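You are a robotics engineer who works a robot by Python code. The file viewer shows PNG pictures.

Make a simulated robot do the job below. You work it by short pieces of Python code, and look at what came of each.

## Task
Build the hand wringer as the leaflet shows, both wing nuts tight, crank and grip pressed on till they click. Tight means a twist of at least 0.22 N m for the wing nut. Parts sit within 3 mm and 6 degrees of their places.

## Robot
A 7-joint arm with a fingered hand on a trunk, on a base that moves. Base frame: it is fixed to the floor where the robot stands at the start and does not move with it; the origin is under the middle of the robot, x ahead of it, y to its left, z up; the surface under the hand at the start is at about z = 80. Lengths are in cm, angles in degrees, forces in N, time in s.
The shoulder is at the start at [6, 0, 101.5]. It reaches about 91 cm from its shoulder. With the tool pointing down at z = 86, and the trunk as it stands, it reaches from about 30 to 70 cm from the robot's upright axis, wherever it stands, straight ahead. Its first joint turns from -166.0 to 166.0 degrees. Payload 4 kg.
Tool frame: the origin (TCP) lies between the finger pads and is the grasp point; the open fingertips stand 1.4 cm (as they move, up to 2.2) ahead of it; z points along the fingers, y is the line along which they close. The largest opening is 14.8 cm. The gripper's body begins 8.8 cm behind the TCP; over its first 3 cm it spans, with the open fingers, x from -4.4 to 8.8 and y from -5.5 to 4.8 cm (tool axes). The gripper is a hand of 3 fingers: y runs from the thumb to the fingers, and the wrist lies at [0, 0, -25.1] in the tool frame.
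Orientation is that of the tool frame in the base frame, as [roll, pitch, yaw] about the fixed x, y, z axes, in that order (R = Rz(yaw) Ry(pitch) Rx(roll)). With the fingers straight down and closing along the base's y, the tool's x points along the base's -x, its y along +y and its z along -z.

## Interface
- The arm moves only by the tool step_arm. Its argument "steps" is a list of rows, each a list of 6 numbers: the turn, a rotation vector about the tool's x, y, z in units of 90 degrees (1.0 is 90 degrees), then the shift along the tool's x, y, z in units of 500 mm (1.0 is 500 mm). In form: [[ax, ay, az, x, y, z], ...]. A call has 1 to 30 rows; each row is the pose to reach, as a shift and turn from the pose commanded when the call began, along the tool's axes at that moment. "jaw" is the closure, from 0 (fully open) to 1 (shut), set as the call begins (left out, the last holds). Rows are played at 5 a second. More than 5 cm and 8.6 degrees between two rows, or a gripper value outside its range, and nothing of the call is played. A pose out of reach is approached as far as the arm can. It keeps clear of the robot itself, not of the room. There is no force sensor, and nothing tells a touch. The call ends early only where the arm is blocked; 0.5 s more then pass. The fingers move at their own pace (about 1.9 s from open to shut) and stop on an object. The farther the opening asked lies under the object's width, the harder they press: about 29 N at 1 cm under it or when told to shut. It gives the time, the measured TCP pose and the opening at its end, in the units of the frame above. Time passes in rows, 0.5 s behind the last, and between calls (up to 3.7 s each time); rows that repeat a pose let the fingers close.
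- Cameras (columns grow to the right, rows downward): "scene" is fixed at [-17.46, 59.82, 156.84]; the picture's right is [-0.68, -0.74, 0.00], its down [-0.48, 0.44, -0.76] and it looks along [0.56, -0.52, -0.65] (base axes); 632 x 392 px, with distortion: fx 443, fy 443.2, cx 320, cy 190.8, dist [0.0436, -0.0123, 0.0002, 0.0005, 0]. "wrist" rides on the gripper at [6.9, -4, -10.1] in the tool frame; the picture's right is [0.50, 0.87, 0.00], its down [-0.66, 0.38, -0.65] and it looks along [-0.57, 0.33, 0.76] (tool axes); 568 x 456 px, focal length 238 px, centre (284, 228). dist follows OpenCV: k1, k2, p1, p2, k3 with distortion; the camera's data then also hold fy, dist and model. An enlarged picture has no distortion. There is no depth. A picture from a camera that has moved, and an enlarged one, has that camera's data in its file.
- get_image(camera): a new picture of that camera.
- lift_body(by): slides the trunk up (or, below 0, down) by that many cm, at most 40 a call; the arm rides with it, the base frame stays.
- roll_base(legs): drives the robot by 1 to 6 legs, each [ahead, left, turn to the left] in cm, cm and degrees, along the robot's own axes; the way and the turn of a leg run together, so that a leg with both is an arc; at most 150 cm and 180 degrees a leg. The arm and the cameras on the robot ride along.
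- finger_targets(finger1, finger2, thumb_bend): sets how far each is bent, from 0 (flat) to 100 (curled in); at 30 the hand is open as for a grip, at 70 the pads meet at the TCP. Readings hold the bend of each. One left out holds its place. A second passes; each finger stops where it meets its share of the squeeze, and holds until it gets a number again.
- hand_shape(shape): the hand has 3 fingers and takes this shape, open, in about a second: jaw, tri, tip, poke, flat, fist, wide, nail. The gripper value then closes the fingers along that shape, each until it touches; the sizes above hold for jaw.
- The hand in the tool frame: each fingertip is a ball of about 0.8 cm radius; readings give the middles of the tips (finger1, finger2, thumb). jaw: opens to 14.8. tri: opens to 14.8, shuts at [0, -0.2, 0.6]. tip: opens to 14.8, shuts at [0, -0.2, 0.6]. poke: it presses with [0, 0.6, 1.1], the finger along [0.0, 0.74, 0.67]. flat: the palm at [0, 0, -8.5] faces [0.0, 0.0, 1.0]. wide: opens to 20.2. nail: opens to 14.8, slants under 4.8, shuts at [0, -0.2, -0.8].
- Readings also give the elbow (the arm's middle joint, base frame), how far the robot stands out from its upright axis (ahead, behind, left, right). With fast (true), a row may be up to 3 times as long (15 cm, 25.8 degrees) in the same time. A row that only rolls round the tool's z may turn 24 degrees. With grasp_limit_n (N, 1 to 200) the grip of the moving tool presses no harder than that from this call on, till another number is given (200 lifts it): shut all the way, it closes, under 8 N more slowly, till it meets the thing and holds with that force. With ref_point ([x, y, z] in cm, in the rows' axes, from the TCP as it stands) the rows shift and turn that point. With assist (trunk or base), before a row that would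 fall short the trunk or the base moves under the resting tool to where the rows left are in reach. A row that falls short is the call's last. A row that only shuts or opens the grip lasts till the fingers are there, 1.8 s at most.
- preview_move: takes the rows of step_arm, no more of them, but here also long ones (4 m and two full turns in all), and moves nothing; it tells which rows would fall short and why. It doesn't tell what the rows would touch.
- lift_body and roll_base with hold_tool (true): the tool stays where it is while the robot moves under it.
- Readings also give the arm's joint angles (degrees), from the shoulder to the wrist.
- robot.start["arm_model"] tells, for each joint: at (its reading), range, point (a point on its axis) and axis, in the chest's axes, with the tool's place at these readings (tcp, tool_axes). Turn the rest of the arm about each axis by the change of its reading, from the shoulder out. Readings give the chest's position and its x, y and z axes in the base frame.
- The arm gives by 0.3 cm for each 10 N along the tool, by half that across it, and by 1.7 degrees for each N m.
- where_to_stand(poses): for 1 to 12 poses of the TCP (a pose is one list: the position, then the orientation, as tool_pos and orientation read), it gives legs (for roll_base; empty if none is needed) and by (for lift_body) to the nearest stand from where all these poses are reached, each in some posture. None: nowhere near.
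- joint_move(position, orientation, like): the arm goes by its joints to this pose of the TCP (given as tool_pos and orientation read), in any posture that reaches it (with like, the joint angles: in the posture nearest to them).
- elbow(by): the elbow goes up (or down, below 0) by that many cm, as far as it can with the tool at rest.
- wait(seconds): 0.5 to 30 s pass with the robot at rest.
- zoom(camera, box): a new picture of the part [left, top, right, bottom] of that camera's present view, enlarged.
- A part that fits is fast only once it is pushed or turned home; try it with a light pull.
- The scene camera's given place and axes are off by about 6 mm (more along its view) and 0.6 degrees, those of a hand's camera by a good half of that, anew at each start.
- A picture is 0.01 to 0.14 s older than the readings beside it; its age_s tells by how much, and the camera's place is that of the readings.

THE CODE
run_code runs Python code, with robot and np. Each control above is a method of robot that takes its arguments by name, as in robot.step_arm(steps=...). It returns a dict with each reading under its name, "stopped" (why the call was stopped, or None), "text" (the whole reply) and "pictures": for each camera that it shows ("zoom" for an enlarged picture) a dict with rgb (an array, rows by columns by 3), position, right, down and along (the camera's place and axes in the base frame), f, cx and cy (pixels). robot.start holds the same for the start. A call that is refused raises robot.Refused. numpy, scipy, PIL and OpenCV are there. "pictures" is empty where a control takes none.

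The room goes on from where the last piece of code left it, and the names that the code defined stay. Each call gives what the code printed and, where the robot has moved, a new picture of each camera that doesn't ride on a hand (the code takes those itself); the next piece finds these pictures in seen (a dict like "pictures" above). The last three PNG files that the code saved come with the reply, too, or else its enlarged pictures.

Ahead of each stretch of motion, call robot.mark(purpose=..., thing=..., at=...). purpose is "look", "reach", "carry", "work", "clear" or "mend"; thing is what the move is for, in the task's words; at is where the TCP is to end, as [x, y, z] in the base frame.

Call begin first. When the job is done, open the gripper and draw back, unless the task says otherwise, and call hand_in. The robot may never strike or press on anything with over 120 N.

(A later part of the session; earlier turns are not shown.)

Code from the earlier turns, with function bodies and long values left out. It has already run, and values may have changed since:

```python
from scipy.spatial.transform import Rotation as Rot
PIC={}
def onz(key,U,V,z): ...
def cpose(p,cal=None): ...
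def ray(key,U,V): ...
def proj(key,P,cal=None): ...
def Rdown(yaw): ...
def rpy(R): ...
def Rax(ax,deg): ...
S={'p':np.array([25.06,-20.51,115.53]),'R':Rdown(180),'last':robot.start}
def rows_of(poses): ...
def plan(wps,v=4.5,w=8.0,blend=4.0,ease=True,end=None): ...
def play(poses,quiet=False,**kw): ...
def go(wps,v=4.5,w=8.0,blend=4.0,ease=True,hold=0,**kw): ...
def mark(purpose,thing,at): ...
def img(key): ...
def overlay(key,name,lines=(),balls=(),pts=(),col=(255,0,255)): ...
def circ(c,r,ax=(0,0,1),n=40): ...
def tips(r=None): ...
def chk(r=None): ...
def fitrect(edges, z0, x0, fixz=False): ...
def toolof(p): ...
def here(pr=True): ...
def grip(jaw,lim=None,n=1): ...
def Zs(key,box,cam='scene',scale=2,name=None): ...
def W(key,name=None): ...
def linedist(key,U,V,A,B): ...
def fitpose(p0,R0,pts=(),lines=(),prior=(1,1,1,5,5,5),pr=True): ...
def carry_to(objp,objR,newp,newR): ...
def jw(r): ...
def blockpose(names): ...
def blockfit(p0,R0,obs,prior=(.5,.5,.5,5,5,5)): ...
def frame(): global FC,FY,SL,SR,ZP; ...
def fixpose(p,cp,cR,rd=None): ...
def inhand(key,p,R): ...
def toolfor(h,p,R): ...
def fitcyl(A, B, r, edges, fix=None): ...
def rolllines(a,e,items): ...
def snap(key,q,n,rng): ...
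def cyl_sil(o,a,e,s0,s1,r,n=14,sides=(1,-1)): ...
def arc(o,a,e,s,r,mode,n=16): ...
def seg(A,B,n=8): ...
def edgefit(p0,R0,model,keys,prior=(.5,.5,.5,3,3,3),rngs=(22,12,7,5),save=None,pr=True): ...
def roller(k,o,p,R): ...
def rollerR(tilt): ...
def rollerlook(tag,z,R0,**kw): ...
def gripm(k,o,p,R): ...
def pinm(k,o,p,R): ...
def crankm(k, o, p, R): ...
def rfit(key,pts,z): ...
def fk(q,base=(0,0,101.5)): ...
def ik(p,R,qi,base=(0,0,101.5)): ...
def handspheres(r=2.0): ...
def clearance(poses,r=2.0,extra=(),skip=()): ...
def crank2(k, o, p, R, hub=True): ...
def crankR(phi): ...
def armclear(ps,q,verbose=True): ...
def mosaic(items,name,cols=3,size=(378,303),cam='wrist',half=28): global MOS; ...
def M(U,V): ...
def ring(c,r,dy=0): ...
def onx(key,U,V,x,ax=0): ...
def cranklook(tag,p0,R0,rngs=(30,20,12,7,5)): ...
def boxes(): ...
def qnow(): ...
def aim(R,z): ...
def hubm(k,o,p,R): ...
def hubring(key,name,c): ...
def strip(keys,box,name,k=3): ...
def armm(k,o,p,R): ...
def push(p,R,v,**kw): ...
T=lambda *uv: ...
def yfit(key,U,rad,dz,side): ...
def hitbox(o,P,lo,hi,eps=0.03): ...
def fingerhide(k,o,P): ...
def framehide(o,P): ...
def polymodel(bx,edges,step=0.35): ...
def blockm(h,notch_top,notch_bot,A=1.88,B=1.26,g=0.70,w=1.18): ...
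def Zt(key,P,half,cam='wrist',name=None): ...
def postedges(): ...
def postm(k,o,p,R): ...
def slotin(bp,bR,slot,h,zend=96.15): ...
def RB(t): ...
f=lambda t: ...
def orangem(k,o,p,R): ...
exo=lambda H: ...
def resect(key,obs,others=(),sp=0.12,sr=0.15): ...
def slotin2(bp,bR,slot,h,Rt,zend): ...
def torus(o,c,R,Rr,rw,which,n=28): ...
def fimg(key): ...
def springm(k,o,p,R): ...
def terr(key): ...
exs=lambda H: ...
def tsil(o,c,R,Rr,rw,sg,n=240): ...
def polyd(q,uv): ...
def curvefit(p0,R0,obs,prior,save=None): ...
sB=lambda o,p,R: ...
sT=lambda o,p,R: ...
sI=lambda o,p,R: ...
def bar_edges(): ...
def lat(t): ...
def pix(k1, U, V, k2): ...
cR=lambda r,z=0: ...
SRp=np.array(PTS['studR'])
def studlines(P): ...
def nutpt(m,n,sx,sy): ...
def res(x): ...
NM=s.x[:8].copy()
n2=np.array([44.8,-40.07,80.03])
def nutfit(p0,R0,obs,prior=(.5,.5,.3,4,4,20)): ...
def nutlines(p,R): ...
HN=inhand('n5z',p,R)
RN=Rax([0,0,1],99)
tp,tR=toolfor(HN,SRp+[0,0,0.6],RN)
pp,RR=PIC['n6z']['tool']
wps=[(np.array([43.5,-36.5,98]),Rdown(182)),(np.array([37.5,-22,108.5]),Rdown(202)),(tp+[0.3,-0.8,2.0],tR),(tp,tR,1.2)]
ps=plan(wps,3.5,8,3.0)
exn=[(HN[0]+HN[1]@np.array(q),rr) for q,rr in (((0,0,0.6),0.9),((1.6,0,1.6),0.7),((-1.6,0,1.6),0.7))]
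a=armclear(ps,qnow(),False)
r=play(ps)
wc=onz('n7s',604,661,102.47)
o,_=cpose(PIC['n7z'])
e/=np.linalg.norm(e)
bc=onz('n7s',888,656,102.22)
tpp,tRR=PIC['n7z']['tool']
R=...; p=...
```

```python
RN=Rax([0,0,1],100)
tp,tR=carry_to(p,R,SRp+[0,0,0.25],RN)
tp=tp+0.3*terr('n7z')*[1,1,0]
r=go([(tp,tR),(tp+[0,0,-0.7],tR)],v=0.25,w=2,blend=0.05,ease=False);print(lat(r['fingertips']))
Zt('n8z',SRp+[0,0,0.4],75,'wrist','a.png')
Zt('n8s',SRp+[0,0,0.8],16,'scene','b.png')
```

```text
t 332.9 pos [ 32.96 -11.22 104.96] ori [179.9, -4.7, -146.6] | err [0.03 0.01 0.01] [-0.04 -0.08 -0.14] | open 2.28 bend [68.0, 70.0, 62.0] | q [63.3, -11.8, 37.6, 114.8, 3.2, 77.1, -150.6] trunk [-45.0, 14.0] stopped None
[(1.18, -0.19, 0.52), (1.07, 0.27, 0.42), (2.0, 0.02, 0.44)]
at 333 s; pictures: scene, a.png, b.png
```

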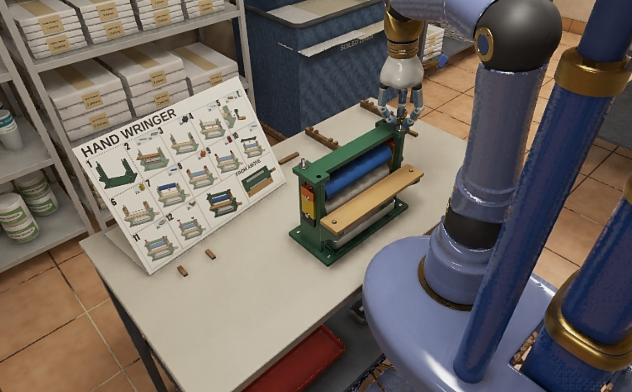

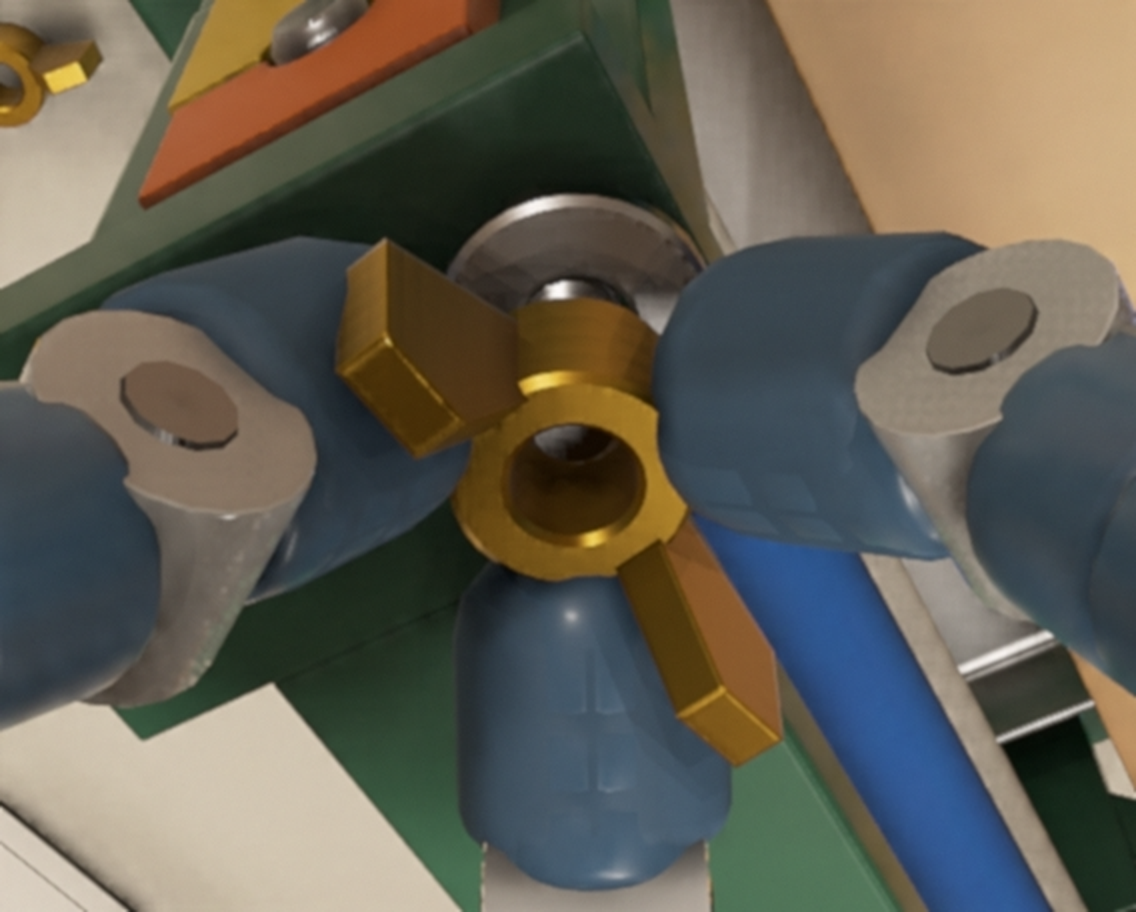

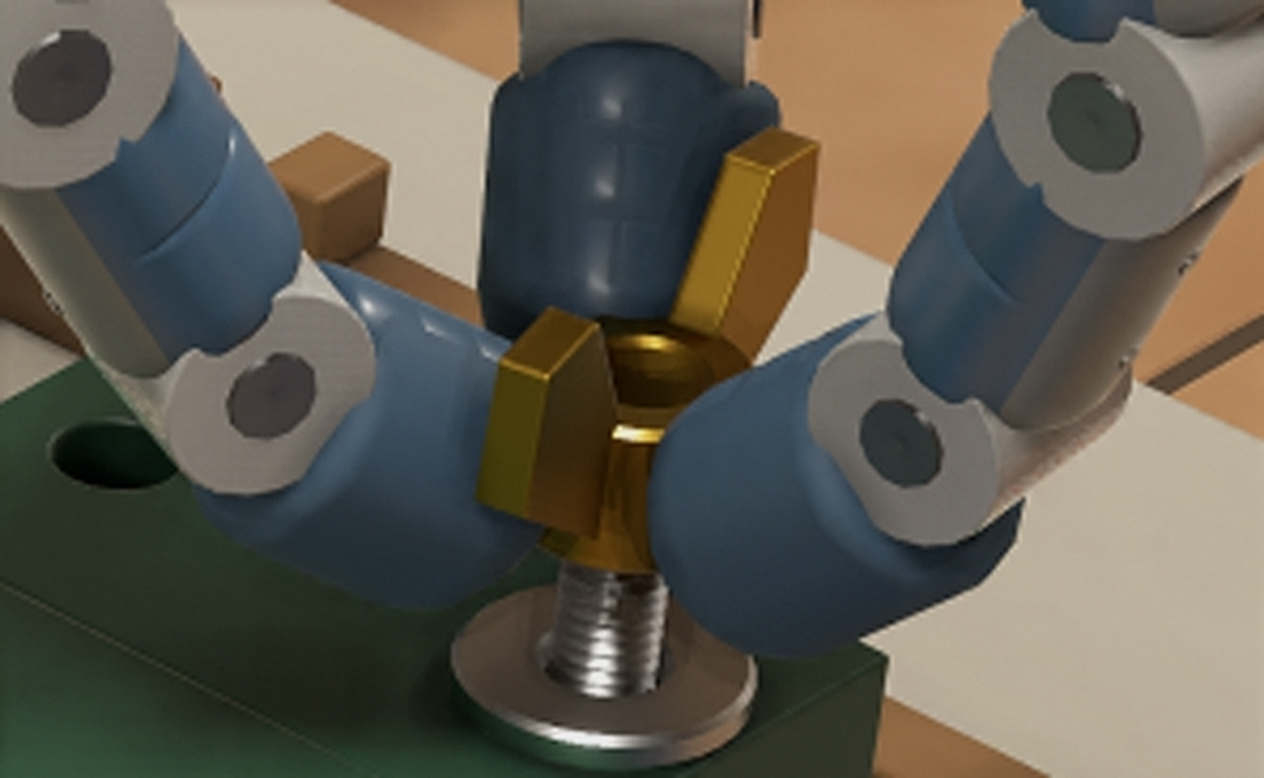

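```python
def nutscene(key,p0,R0,pts,prior=(.05,.05,.5,1,1,20)):
    return nutfit(p0,R0,[(key,pts)],prior)
p8,R8=nutfit(SRp+[0,0,-0.45],RN,[('n8s',[('C',1,1,547,378),('C',1,-1,498,360),('D',1,1,597,323),('D',1,-1,551,306),('B',1,1,525,517),('B',1,-1,477,498),('D',-1,1,773,172),('D',-1,-1,727,155),('C',-1,1,821,145),('C',-1,-1,775,128),('B',-1,1,808,272)])],(.04,.04,.5,2,2,10))
r=go([(S['p']+[0,0,-0.5],S['R'])],v=0.25,ease=False);print(lat(r['fingertips']))
Zt('n9z',SRp+[0,0,0.0],75,'wrist','a.png')
Zt('n9s',SRp+[0,0,0.8],16,'scene','b.png')
```

```text
pos [ 33.02 -11.9  103.67] rpy [ -0.22  -0.37 100.37] delta [-0.01 -0.01  0.1   0.41 -0.15  0.37] sd [0.03 0.04 0.03 0.34 0.77 0.32] 
 res [ 0.3 -0.4  0.2 -0.2  0.2  0.1 -0.5  0.1 -0.3  0.1 -0.4  0.5  0.8 -0.1  0.2  0.  -0.  -0.2 -0.6 -0.1 -0.2  0.2]
t 333.6 pos [ 32.98 -11.15 104.36] ori [179.9, -4.7, -146.6] | err [ 0.05  0.08 -0.09] [-0.04 -0.08 -0.14] | open 2.21 bend [68.0, 70.0, 62.0] | q [63.1, -11.7, 37.7, 115.8, 3.2, 76.0, -150.4] trunk [-45.0, 14.0] stopped None
[(1.18, -0.19, 0.52), (1.07, 0.27, 0.42), (2.0, 0.02, 0.44)]
at 334 s; pictures: scene, a.png, b.png
```

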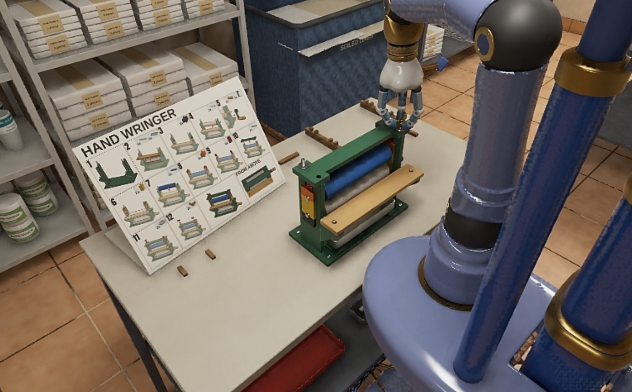

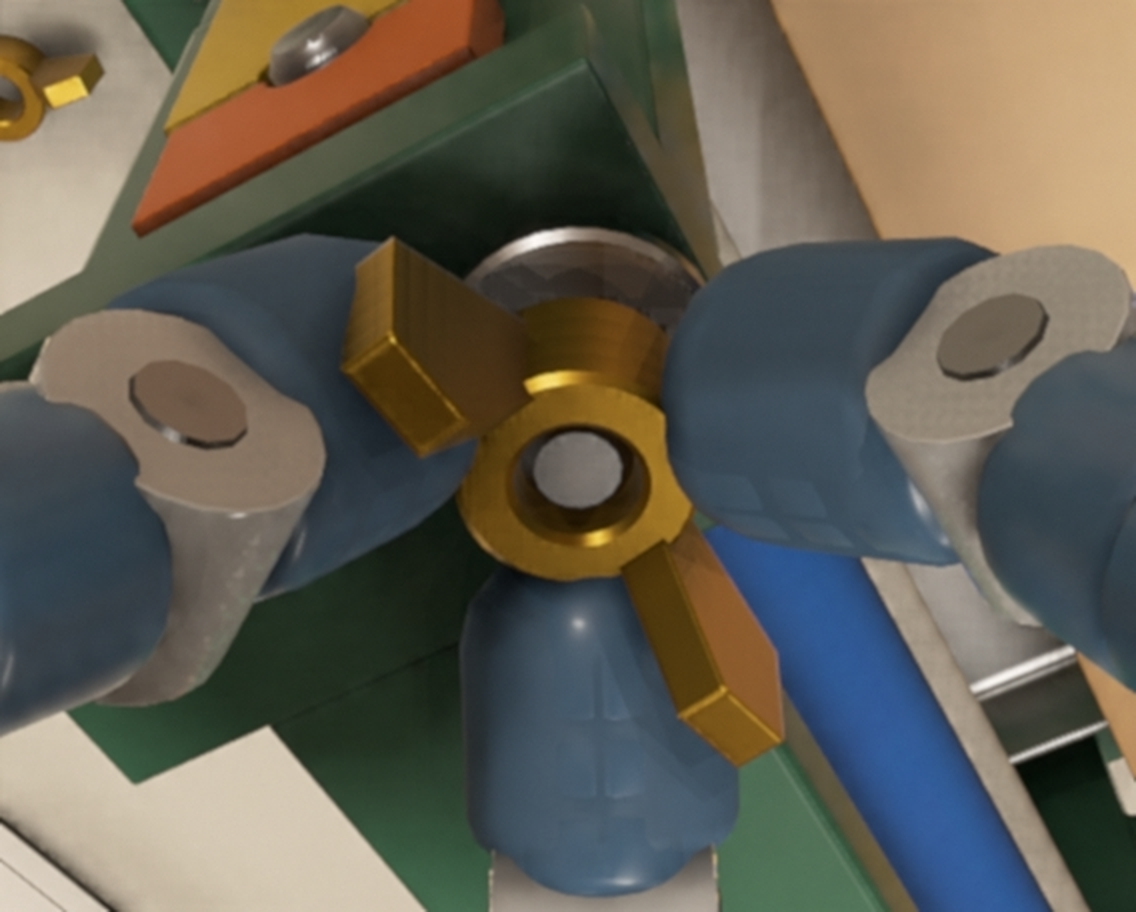

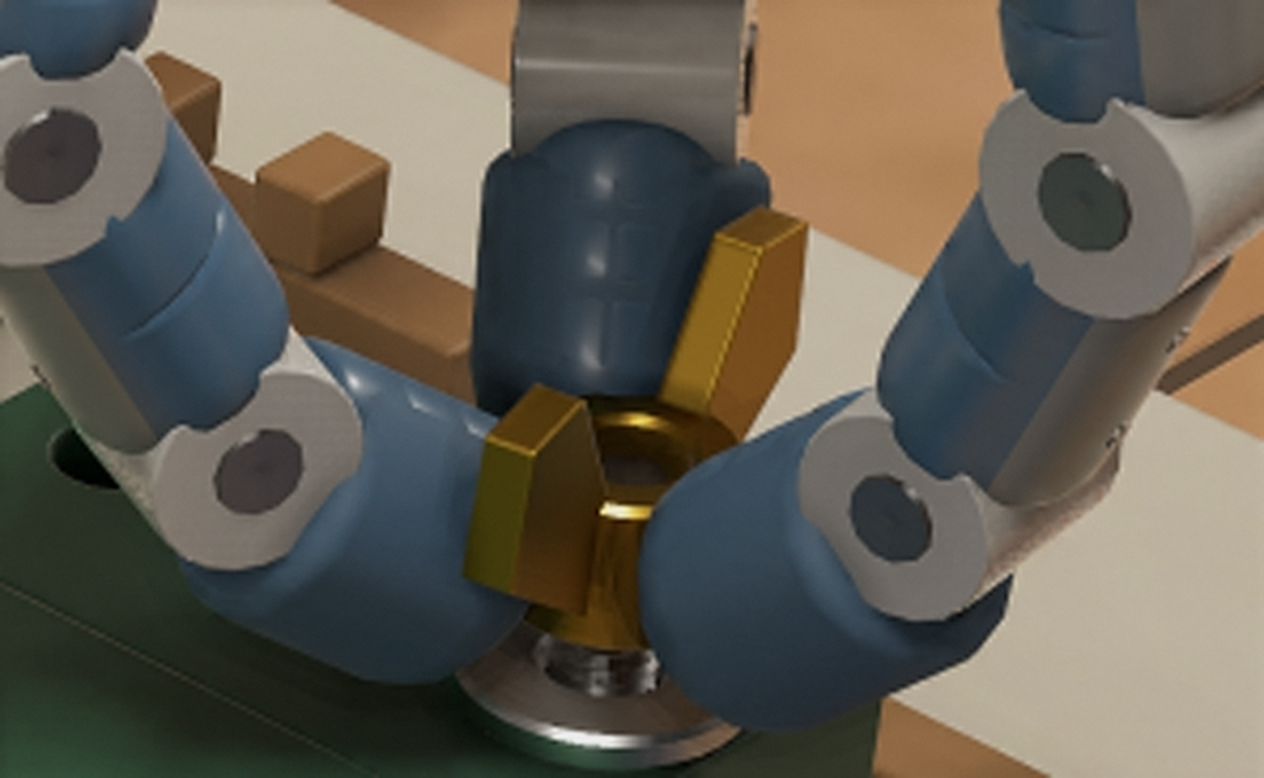

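```python
def nutz(key,U,V,n,sx,sy,az,c):
    L=Rax([0,0,1],az)@nutpt(NM,n,sx,sy);o,d=ray(key,U,V);Q=c[:2]+L[:2];t=((Q-o[:2])@d[:2])/(d[:2]@d[:2]);return (o+t*d)[2]-L[2]
print(nutz('n8s',547,378,'C',1,1,100.4,SRp),nutz('n9s',535,455,'C',1,1,100.4,SRp),nutz('n9s',760,250,'D',-1,1,100.4,SRp))
r=go([(S['p']+[-0.02,-0.04,-0.42],S['R'])],v=0.25,ease=False);print(lat(r['fingertips']))
Zt('n10z',SRp+[0,0,0.0],75,'wrist','a.png')
Zt('n10s',SRp+[0,0,0.8],16,'scene','b.png')
```

```text
103.67973691485578 103.05469441161932 103.02621740079258
t 334.4 pos [ 32.93 -11.2  104.12] ori [-179.9, -4.7, -146.6] | err [0.02 0.07 0.09] [-0.21 -0.19 -0.12] | open 2.23 bend [68.0, 70.0, 62.0] | q [63.0, -11.6, 37.7, 116.1, 3.0, 75.5, -150.2] trunk [-45.0, 14.0] stopped None
[(1.18, -0.19, 0.52), (0.92, 0.27, 0.38), (2.0, 0.02, 0.44)]
at 334 s; pictures: scene, a.png, b.png
```

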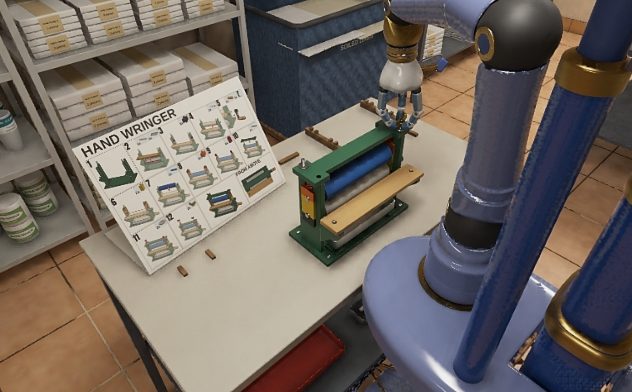

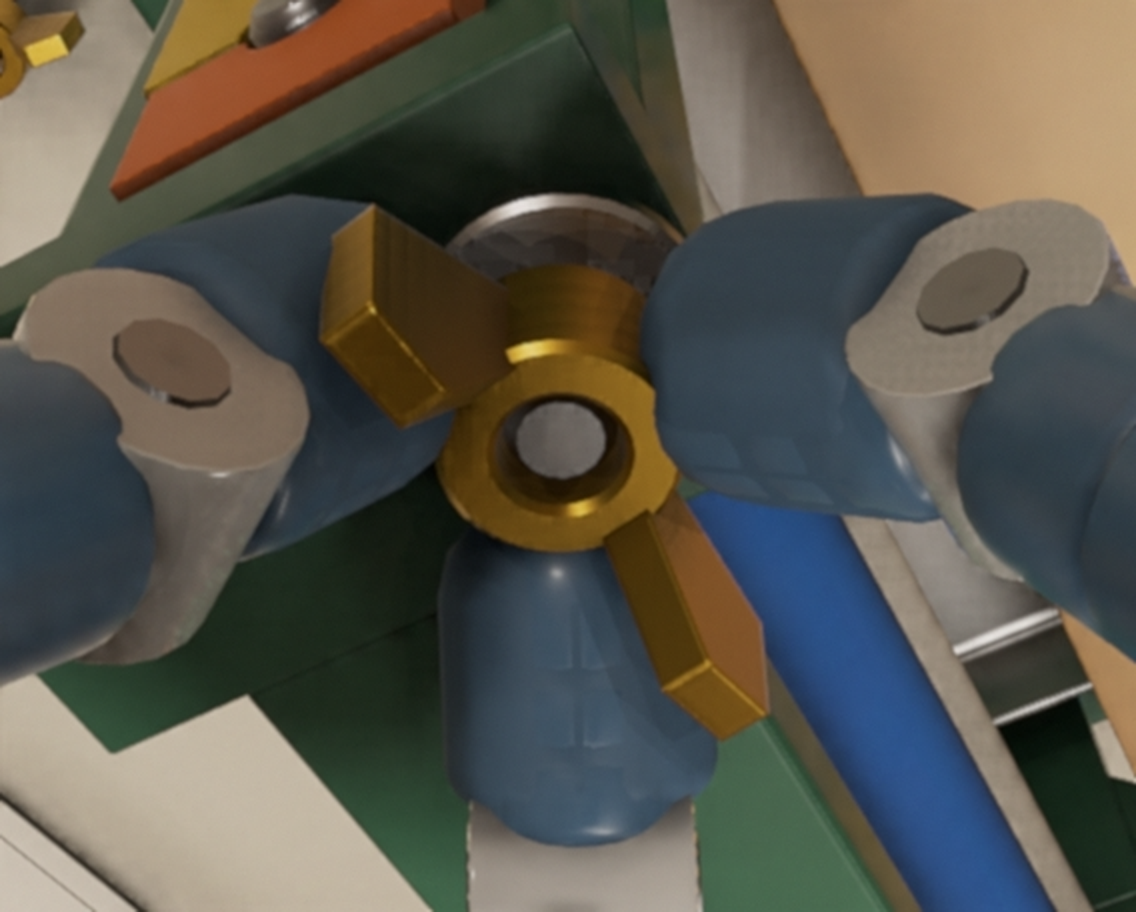

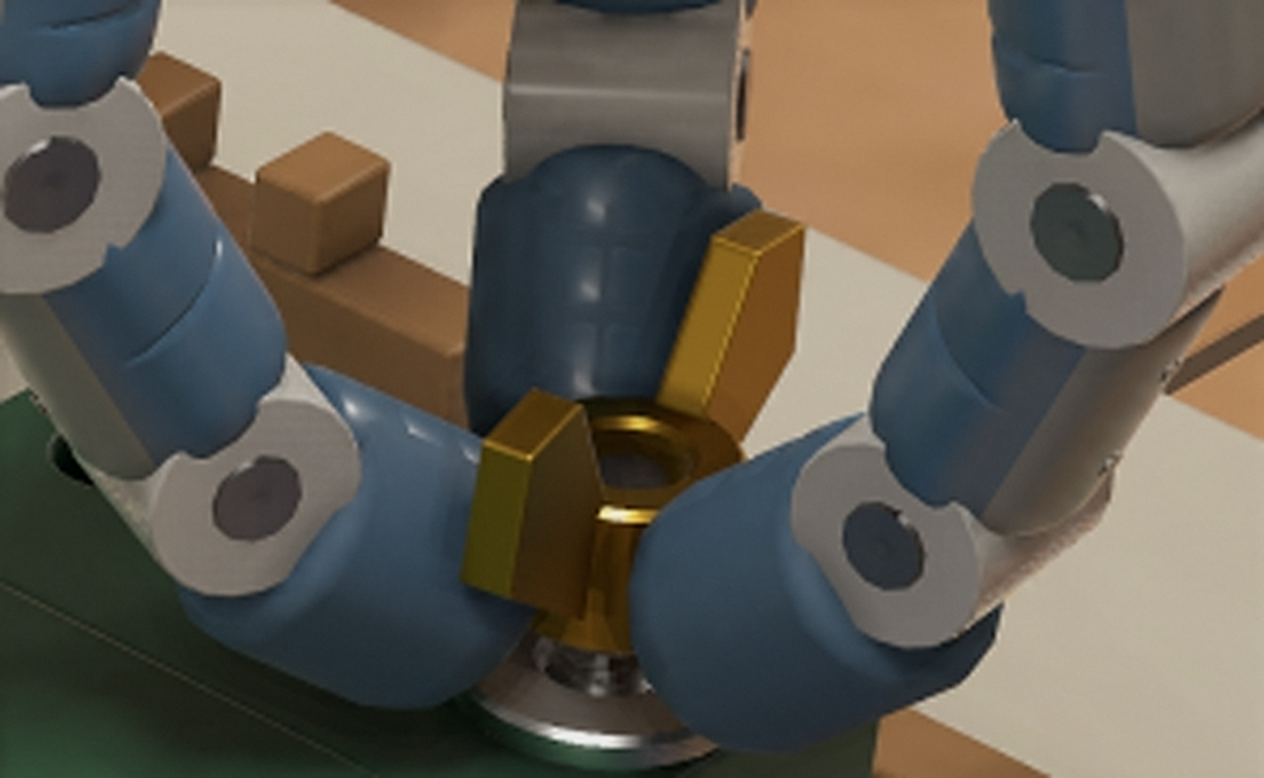

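```python
def about(c,ang,dz,w=16.0):
    n=max(1,int(np.ceil(abs(ang)/w+1.0))) if abs(ang)>w else 1
    st=np.ones(n)
    if n>2: st[0]=0.5;st[-1]=0.5
    f=np.cumsum(st)/st.sum();c=np.array([c[0],c[1],S['p'][2]])
    return [(c+Rax([0,0,1],ang*s)@(S['p']-c)+[0,0,dz*s],Rax([0,0,1],ang*s)@S['R']) for s in f]
def rows_of(poses):
    # rotation vectors kept continuous, so that a call may turn by more than half a turn
    out=[];prevv=np.zeros(3)
    for p,R in poses:
        v=Rot.from_matrix(S['R'].T@R).as_rotvec();a=np.linalg.norm(v)
        if a>1e-6:
            alt=v*(a-2*np.pi)/a
            if np.linalg.norm(alt-prevv)<np.linalg.norm(v-prevv): v=alt
        prevv=v;out.append(list(map(float,np.concatenate([v/(np.pi/2),S['R'].T@(p-S['p'])/50]))))
    return out
ps=about(SRp,-300,-0.08)
r=robot.preview_move(steps=rows_of(ps));print(len(ps),r['text'][:300])
a=armclear(ps,qnow(),False);print(min(x[2] for x in a),a[-1][0])
mark('work','wing nut',ps[-1][0])
r=play(ps,fast=True);print(lat(r['fingertips']),r["joints allow a turn about the tool's z of"])
Zt('n11z',SRp+[0,0,0.0],75,'wrist','a.png')
Zt('n11s',SRp+[0,0,0.8],16,'scene','b.png')
```

```text
20 every row is in reach
fingertips at the last pose, as now bent (base frame): [[32.1, -13.0, 103.5], [32.2, -10.9, 103.5], [34.4, -11.6, 103.5]]
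15.2 [122. -55.  55. 120.  42.  92. 100.]
t 338.9 pos [ 32.51 -11.63 104.04] ori [-179.9, -4.7, -86.8] | err [0.08 0.05 0.09] [ 0.07 -0.28 -0.32] | open 2.18 bend [68.0, 70.0, 62.0] | q [120.9, -53.4, 55.4, 120.0, 40.7, 90.9, 101.6] trunk [-45.0, 14.0] stopped None
[(1.23, -0.07, 0.49), (1.04, 0.23, 0.42), (1.9, 0.01, 0.4)] [90.0, -320.0]
at 339 s; pictures: scene, a.png, b.png
```

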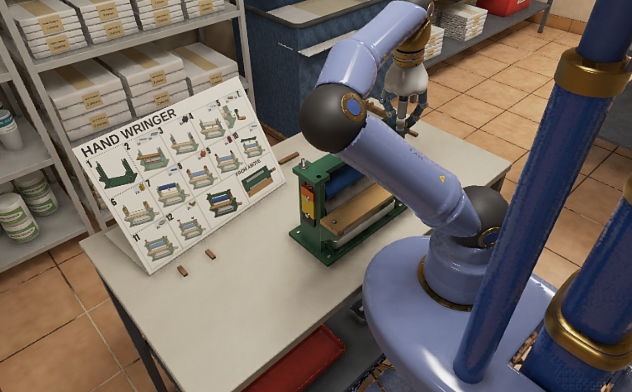

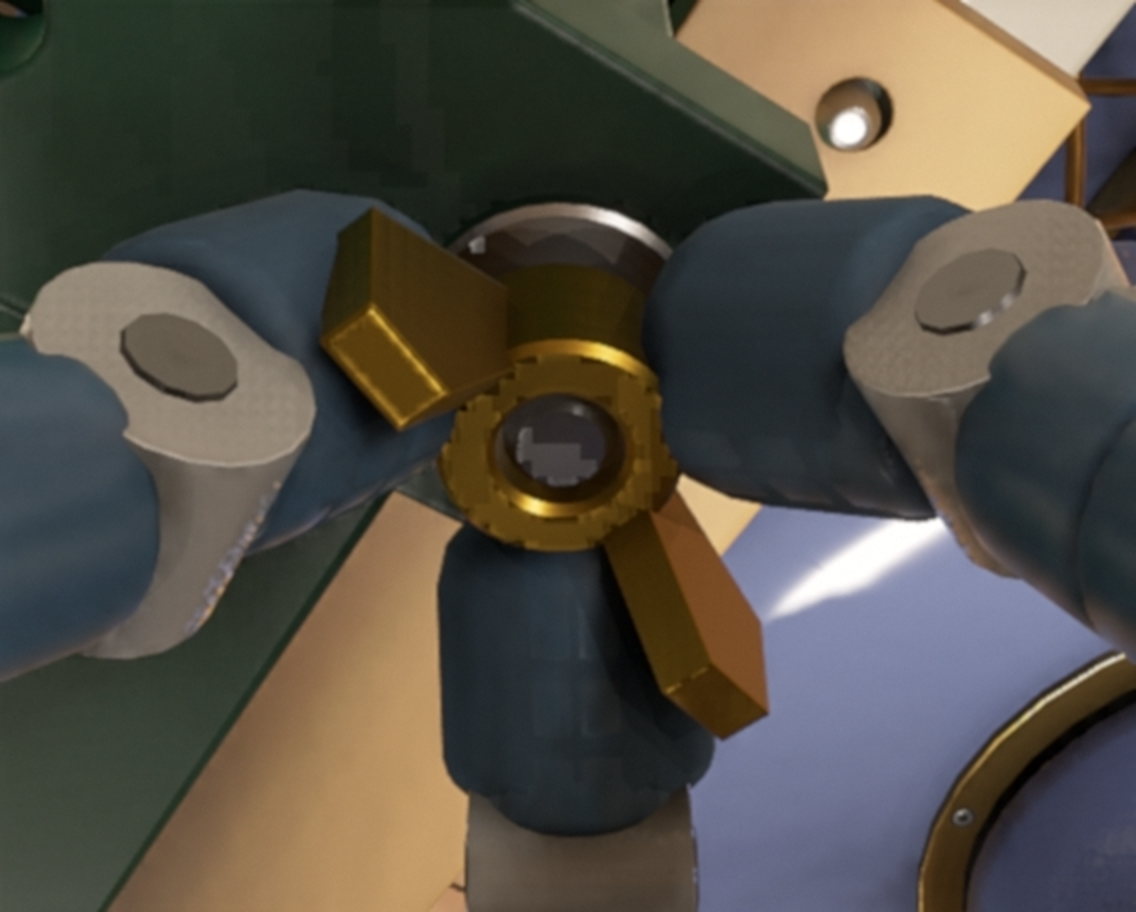

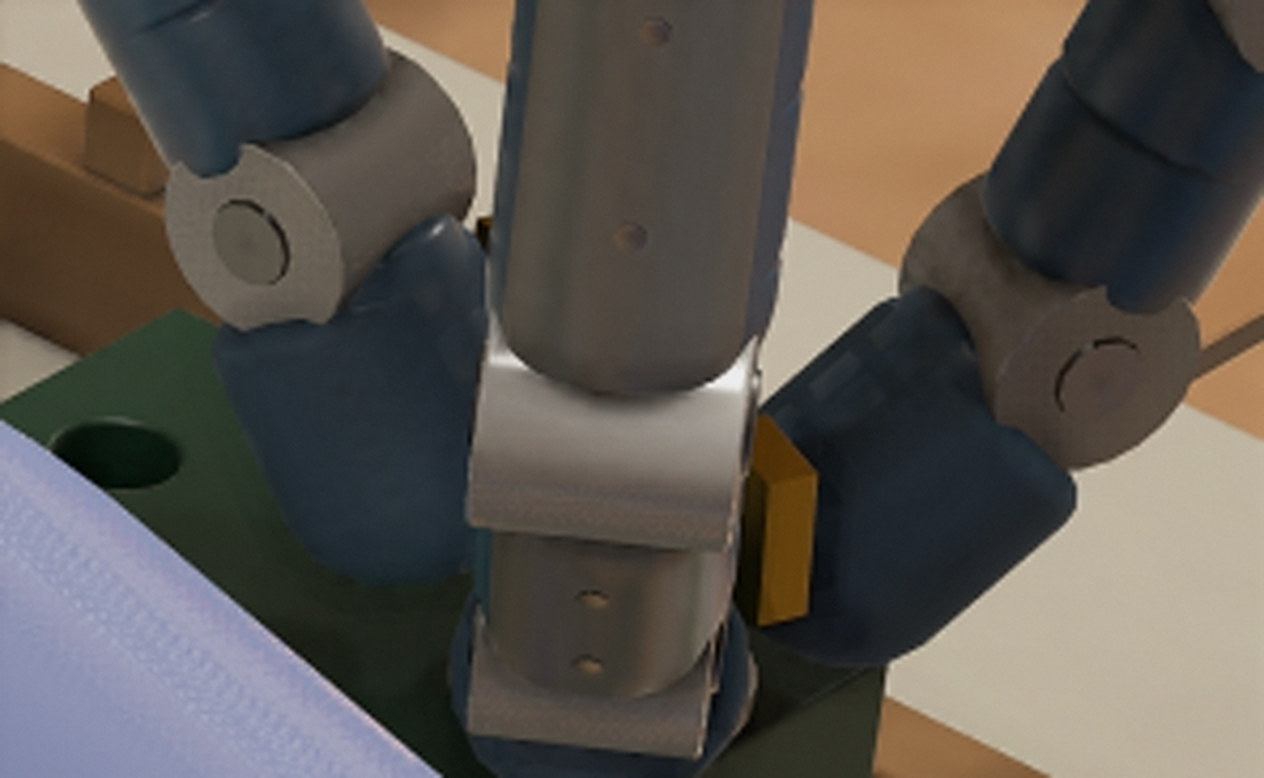

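```python
print('before',nutz('n10s',531,459,'C',1,1,100.4,SRp),nutz('n10s',756,253,'D',-1,1,100.4,SRp),nutz('n10s',509,599,'B',1,1,100.4,SRp))
p11,R11=nutfit(SRp+[0,0,-1.1],Rax([0,0,1],160),[('n11s',[('B',1,1,809,617),('C',1,1,817,478),('B',1,-1,760,626)])],(.02,.02,.5,.3,.3,10))
# wrist camera: nut against the stud's top face
for k,ob,st in (('n10z',[('B',-1,1,374,205),('C',-1,1,372,304),('C',-1,-1,321,341),('D',-1,1,446,392),('D',-1,-1,401,428),('D',1,1,710,660),('D',1,-1,663,690),('C',1,1,769,712),('C',1,-1,722,740),('O',0,0,561,453)],(561,440)),('n11z',[('B',-1,1,373,208),('C',-1,1,372,306),('C',-1,-1,321,343),('D',-1,1,446,394),('D',-1,-1,399,430),('D',1,1,709,662),('D',1,-1,662,692),('C',1,1,770,712),('C',1,-1,722,741),('O',0,0,560,455)],(560,449))):
    resect(k,[(SRp,*st)])
    nutfit(SRp+[0,0,-1.1],Rax([0,0,1],160 if k=='n11z' else 100),[(k,ob)],(.02,.02,.5,.5,.5,10))
print(S['last']['elbow'])
```

```text
before 103.01938706865042 102.99855892744483 103.01739020821904
pos [ 33.03 -11.89 102.89] rpy [  0.02  -0.   160.53] delta [-0.   -0.   -0.03 -0.01  0.01  0.53] sd [0.02 0.02 0.03 0.3  0.3  0.95] 
 res [-0.5 -0.2  0.5 -0.4 -0.1  0.5]
dp [ 0.02  0.05  0.03  0.02 -0.01 -0.  ] [0.  0.1]
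pos [ 33.03 -11.89 102.97] rpy [  0.13   0.18 100.07] delta [ 0.    0.    0.04 -0.2   0.1   0.07] sd [0.01 0.02 0.03 0.35 0.39 0.37] 
 res [-0.2  0.2 -0.3 -0.5 -0.2 -0.4  0.7  0.1 -0.3 -0.   0.2  0.2  0.1 -0.1  0.   0.2  0.1 -0.   0.   0. ]
dp [-0.03 -0.01  0.   -0.    0.01  0.01] [0.1 0. ]
pos [ 33.03 -11.89 102.88] rpy [  0.05   0.13 159.93] delta [-0.    0.   -0.05 -0.09 -0.1  -0.07] sd [0.02 0.02 0.03 0.4  0.35 0.37] 
 res [-0.1 -0.  -0.4 -0.3 -0.4 -0.2  0.6  0.2 -0.   0.   0.3  0.1  0.2 -0.2 -0.3  0.4  0.  -0.   0.1 -0.2]
[21.72, 20.46, 123.2]
at 339 s; pictures: none, as the robot has not moved
```

```python
def ev(a): return np.array([np.cos(np.radians(a)),np.sin(np.radians(a)),0.])
TH=np.array([0,-5.2,0.6])
def spinposes(c,R,th0,turn,z0,z1,rho=2.0,step=30.0,tip=None):
    tip=TH if tip is None else tip
    n=int(np.ceil(abs(turn)/step));out=[]
    for i in range(1,n+1):
        s=i/n;q=np.array([c[0],c[1],z0+(z1-z0)*s])+rho*ev(th0-turn*s);out.append((q-R@tip,R))
    return out
Rs=Rdown(-86.8)
th0=12.0
q0=np.array([SRp[0],SRp[1],104.45])+2.1*ev(th0)
p_start=q0-Rs@TH
lead=[(S['p'],S['R'])]+plan([(p_start,Rs)],v=0.8,w=2,ease=False)
sp1=spinposes(SRp,Rs,th0,720,104.45,104.2)
ps=lead+sp1;print(len(lead),len(ps),S['p'],p_start)
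r=robot.preview_move(steps=rows_of(ps));print(r['text'][:100])
a=armclear(ps,qnow(),False);print(min(x[2] for x in a),a[-1][0])
clearance(sp1,5.2)
print(tips()-SRp)
```

```text
5 29 [ 32.43 -11.68 103.95] [ 29.89 -11.74 105.05]
every row is in reach
fingertips at the last pose, as now bent (base frame): [[29.4, -12.9, 104.3], 
Traceback (most recent call last):
  File "code84", line 14, in armclear
    q,e=ik(p,R,q);_,_,J=fk(q)
        ~~^^^^^^^
  File "code69", line 11, in ik
    s=least_squares(res,np.clip(qi,QR[:,0]+1,QR[:,1]-1),bounds=(QR[:,0],QR[:,1]));return s.x,np.linalg.norm(s.fun[:6])
  File "code69", line 10, in res
    a,B,_=fk(q,base);return np.concatenate([a-p,Rot.from_matrix(B@R.T).as_rotvec()*30,(q-qi)*1e-4])
          ~~^^^^^^^^
  File "code69", line 5, in fk
    pts.append(R@AP[i]+t);Ri=Rot.from_rotvec(AX[i]*np.radians(q[i]-q0[i])).as_matrix();t=R@(AP[i]-Ri@AP[i])+t;R=R@Ri
                                                                   ~~^^^
IndexError: index 3 is out of bounds for axis 0 with size 3
at 339 s; pictures: scene
```

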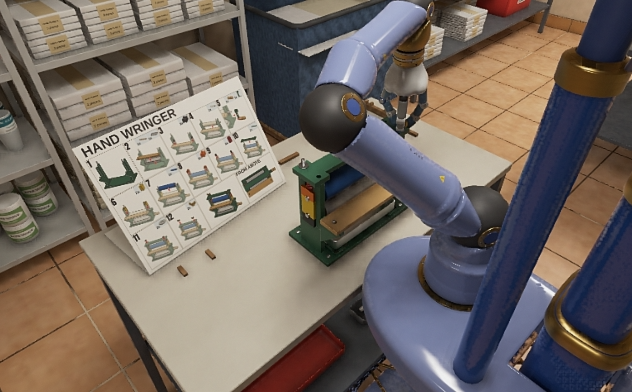

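```python
am=robot.start['arm_model'];print(type(am), am if not isinstance(am,dict) else list(am.keys()))
J_=am['joints'] if isinstance(am,dict) and 'joints' in am else am
q0=np.array([j['at'] for j in J_],float);print(q0)
print(fk(qnow())[0],S['last']['tool_pos'])
a=armclear(ps,qnow(),False);print(min(x[2] for x in a),a[-1][0])
clearance(sp1,5.2)
print(tips()-SRp)
```

```text
<class 'dict'> ['at', 'range', 'point', 'axis', 'slides', 'tcp', 'tool_axes']
Traceback (most recent call last):
  File "code226", line 3, in <module>
    q0=np.array([j['at'] for j in J_],float);print(q0)
                 ~^^^^^^
TypeError: string indices must be integers, not 'str'
at 339 s; pictures: none, as the robot has not moved
```

```python
q0=np.array(am['at'],float);print(q0)
print(fk(qnow())[0],S['last']['tool_pos'])
a=armclear(ps,qnow(),False);print(min(x[2] for x in a),a[-1][0])
clearance(sp1,5.2)
print(tips()-SRp)
```

```text
[  26.06  -13.76  -16.17   99.63   -3.81   93.6  -132.03]
[ 32.48 -11.72 104.13] [32.51, -11.63, 104.04]
15.6 [122. -51.  53. 121.  38.  94.  97.]
{'cheekR': (2.3, 23), 'studR': (0.6, 22), 'postsprings': (2.4, 23), 'topbar': (1.1, 21), 'padR': (1.1, 20)} 24
[[-1.   -0.91 -0.39]
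 [-0.89  1.22 -0.49]
 [ 1.38  0.32 -0.38]]
at 339 s; pictures: none, as the robot has not moved
```

```python
mark('work','wing nut',ps[-1][0])
r=play(ps,jaw=1-8.8/14.8,grasp_limit_n=30);print(lat(r['fingertips']),tips()[2]-SRp)
Zt('n12z',SRp+[0,0,0.0],90,'wrist','a.png')
Zt('n12s',SRp+[0,0,0.3],16,'scene','b.png')
```

```text
t 346.4 pos [ 29.72 -11.81 104.86] ori [179.8, 0.1, -86.6] | err [-0.07 -0.05  0.06] [0.09 0.21 0.2 ] | open 9.02 bend [47.0, 46.0, 45.0] | q [122.9, -50.9, 52.5, 120.8, 38.1, 94.9, 96.9] trunk [-45.0, 14.0] stopped None
[(5.03, 0.01, 0.66), (5.19, 0.05, 0.58), (5.48, 0.0, 0.6)] [2.16 0.41 0.21]
at 346 s; pictures: scene, a.png, b.png
```

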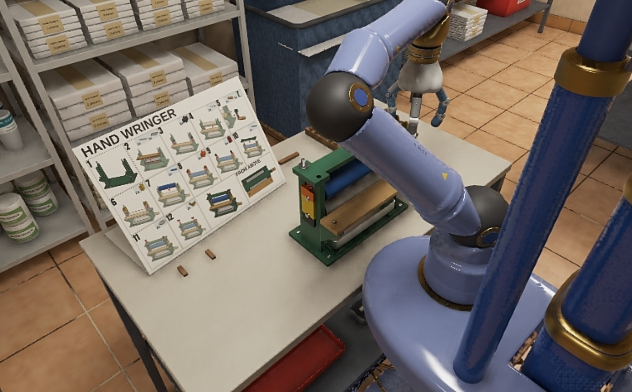

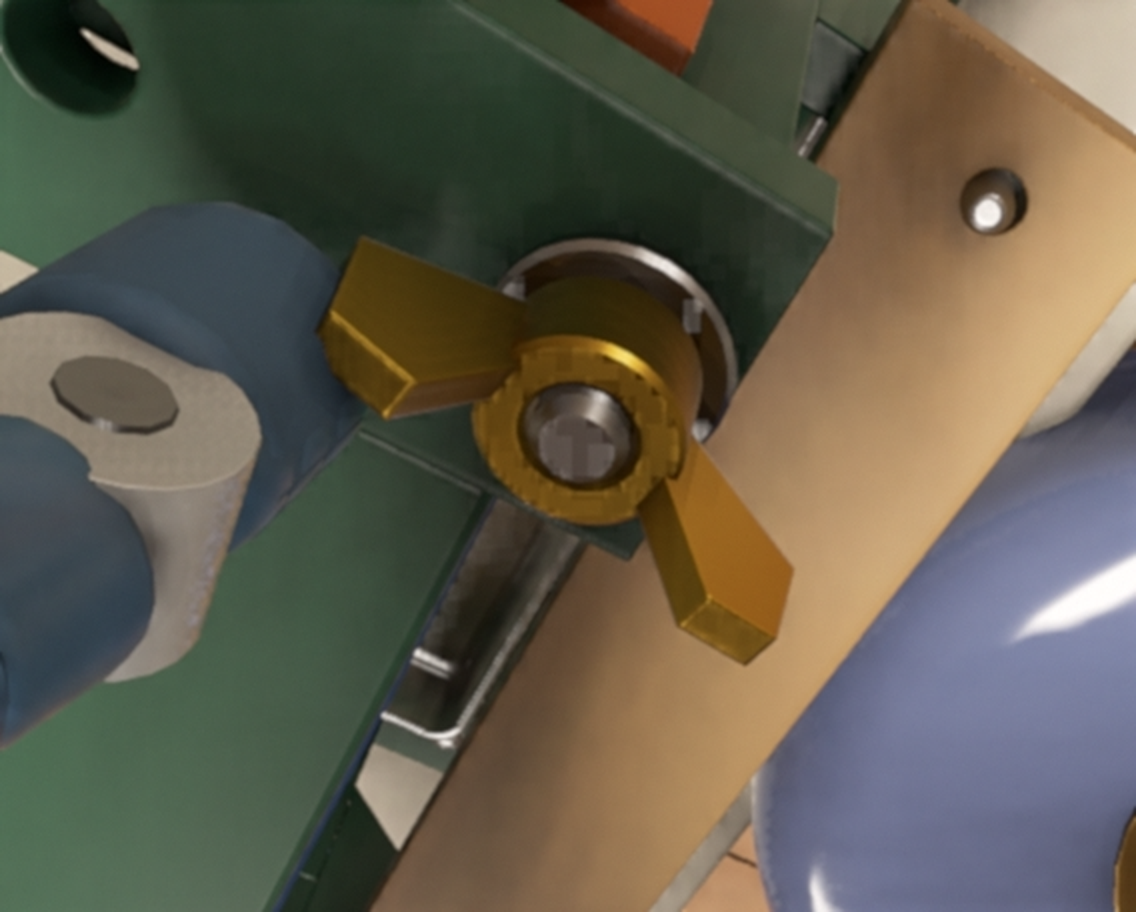

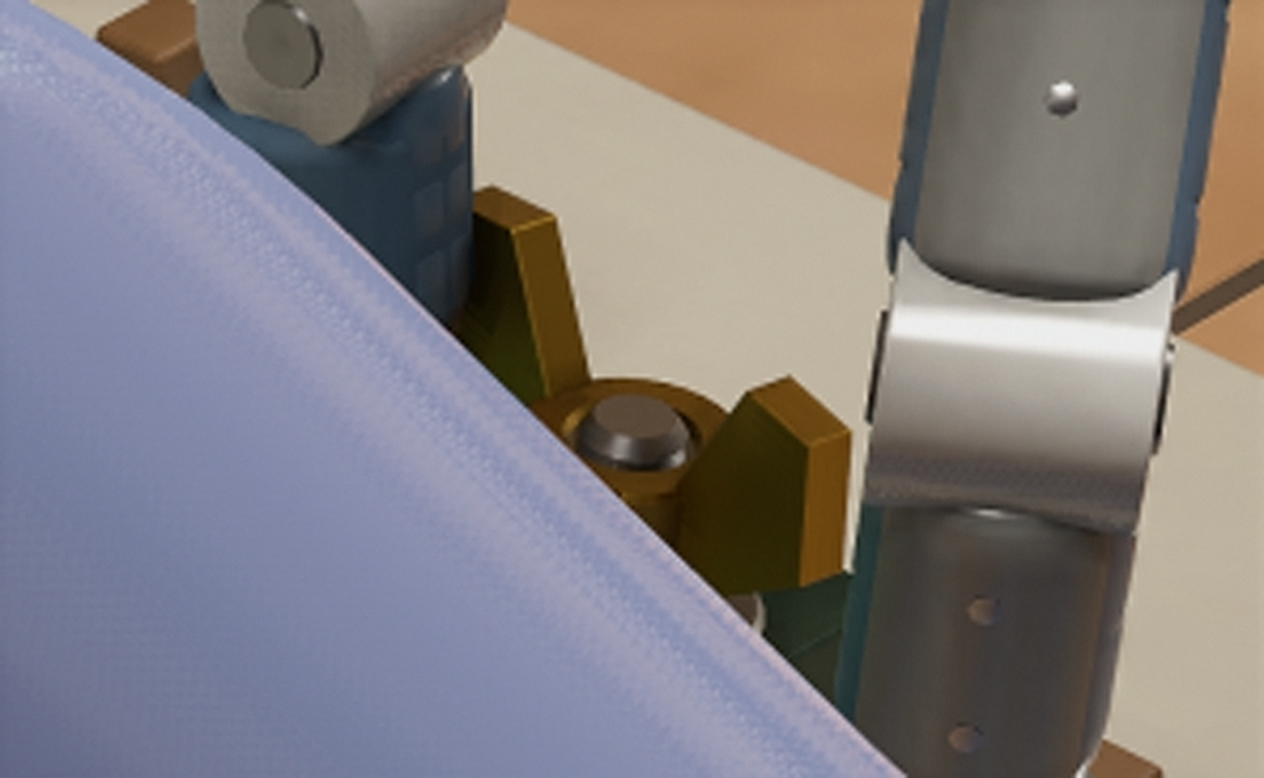

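```python
p12,R12=nutfit(SRp+[0,0,-1.4],Rax([0,0,1],162),[('n12s',[('B',1,1,843,572),('B',1,-1,799,586),('C',1,1,851,431),('C',1,-1,808,445),('D',1,1,791,375),('D',1,-1,749,390),('D',-1,1,556,217),('D',-1,-1,513,231),('C',-1,1,494,186)])],(.02,.02,.5,.3,.3,10))
print('stud',proj('n12s',SRp),(634,417))
print('washer top z from rim widths:')
pw,Rw_=curvefit(np.array([SRp[0],SRp[1],102.47]),np.eye(3),[('w13s',cR(1.03),[(483,465),(773,490),(620,548),(540,530),(720,535)])],(.03,.03,.3,.1,.1,.01))
print(nutz('n12s',843,572,'B',1,1,rpy(R12)[2],SRp))
```

```text
pos [ 33.03 -11.89 102.66] rpy [ -0.04  -0.18 168.2 ] delta [-0.   -0.    0.04  0.09  0.17  6.2 ] sd [0.02 0.02 0.02 0.28 0.24 0.44] 
 res [-0.3 -0.1  0.   0.2  0.4  0.2  0.4  0.5 -0.1  0.3 -0.3  0.3 -0.2 -0.6 -0.1 -0.5 -0.3 -0.5]
stud [634.87 418.31] (634, 417)
washer top z from rim widths:
pos [ 33.03 -11.89 102.47] rpy [-0.  0. -0.] sd [0.02 0.03 0.03 0.1  0.1  0.01] res [ 0.2  0.9 -0.1  0.7 -0.7]
102.66997780263861
at 346 s; pictures: none, as the robot has not moved
```

```python
TH=np.array([0,-5.48,0.6]);SP={'th':12.0}
def spin(c,turn,z1,rho=2.05,step=30.0):
    z0=(S['p']+S['R']@TH)[2]
    ps=spinposes(c,S['R'],SP['th'],turn,z0,z1,rho,step);SP['th']-=turn
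    r=play(ps,quiet=True);want=S['p']+S['R']@TH;d=tips()[2]-want
    print('t',r['clock'],'th',SP['th'],'tip lag along the circle',round(float(d@ev(SP['th']+90)),2),'radial',round(float(d@ev(SP['th'])),2),'dz',round(float(d[2]),2),'thumb',lat(r['fingertips'])[2],r['bend'][2],'tool err',np.round(np.array(r['tool_pos'])-S['p'],2))
    return float(d@ev(SP['th']+90))
mark('work','wing nut',S['p'])
lag=spin(SRp,400,104.08)
for i in range(6):
    if lag>0.45: break
    lag=spin(SRp,45,104.05,step=23)
Zt('n13z',SRp+[0,0,0.0],90,'wrist','a.png')
Zt('n13s',SRp+[0,0,0.3],16,'scene','b.png')
```

```text
t 349.7 th -388.0 tip lag along the circle 0.12 radial 0.13 dz 0.09 thumb (5.63, -0.02, 0.5) 45.0 tool err [ 0.02 -0.01  0.01]
t 350.7 th -433.0 tip lag along the circle -0.05 radial -0.05 dz -0.13 thumb (5.28, 0.0, 0.67) 46.0 tool err [ 0.13  0.05 -0.06]
t 351.6 th -478.0 tip lag along the circle 0.28 radial 0.03 dz -0.05 thumb (5.43, 0.01, 0.64) 45.0 tool err [ 0.28 -0.13 -0.02]
t 352.5 th -523.0 tip lag along the circle 0.83 radial -0.28 dz 0.06 thumb (5.59, -0.01, 0.58) 45.0 tool err [ 0.39 -0.61  0.05]
at 352 s; pictures: scene, a.png, b.png
```

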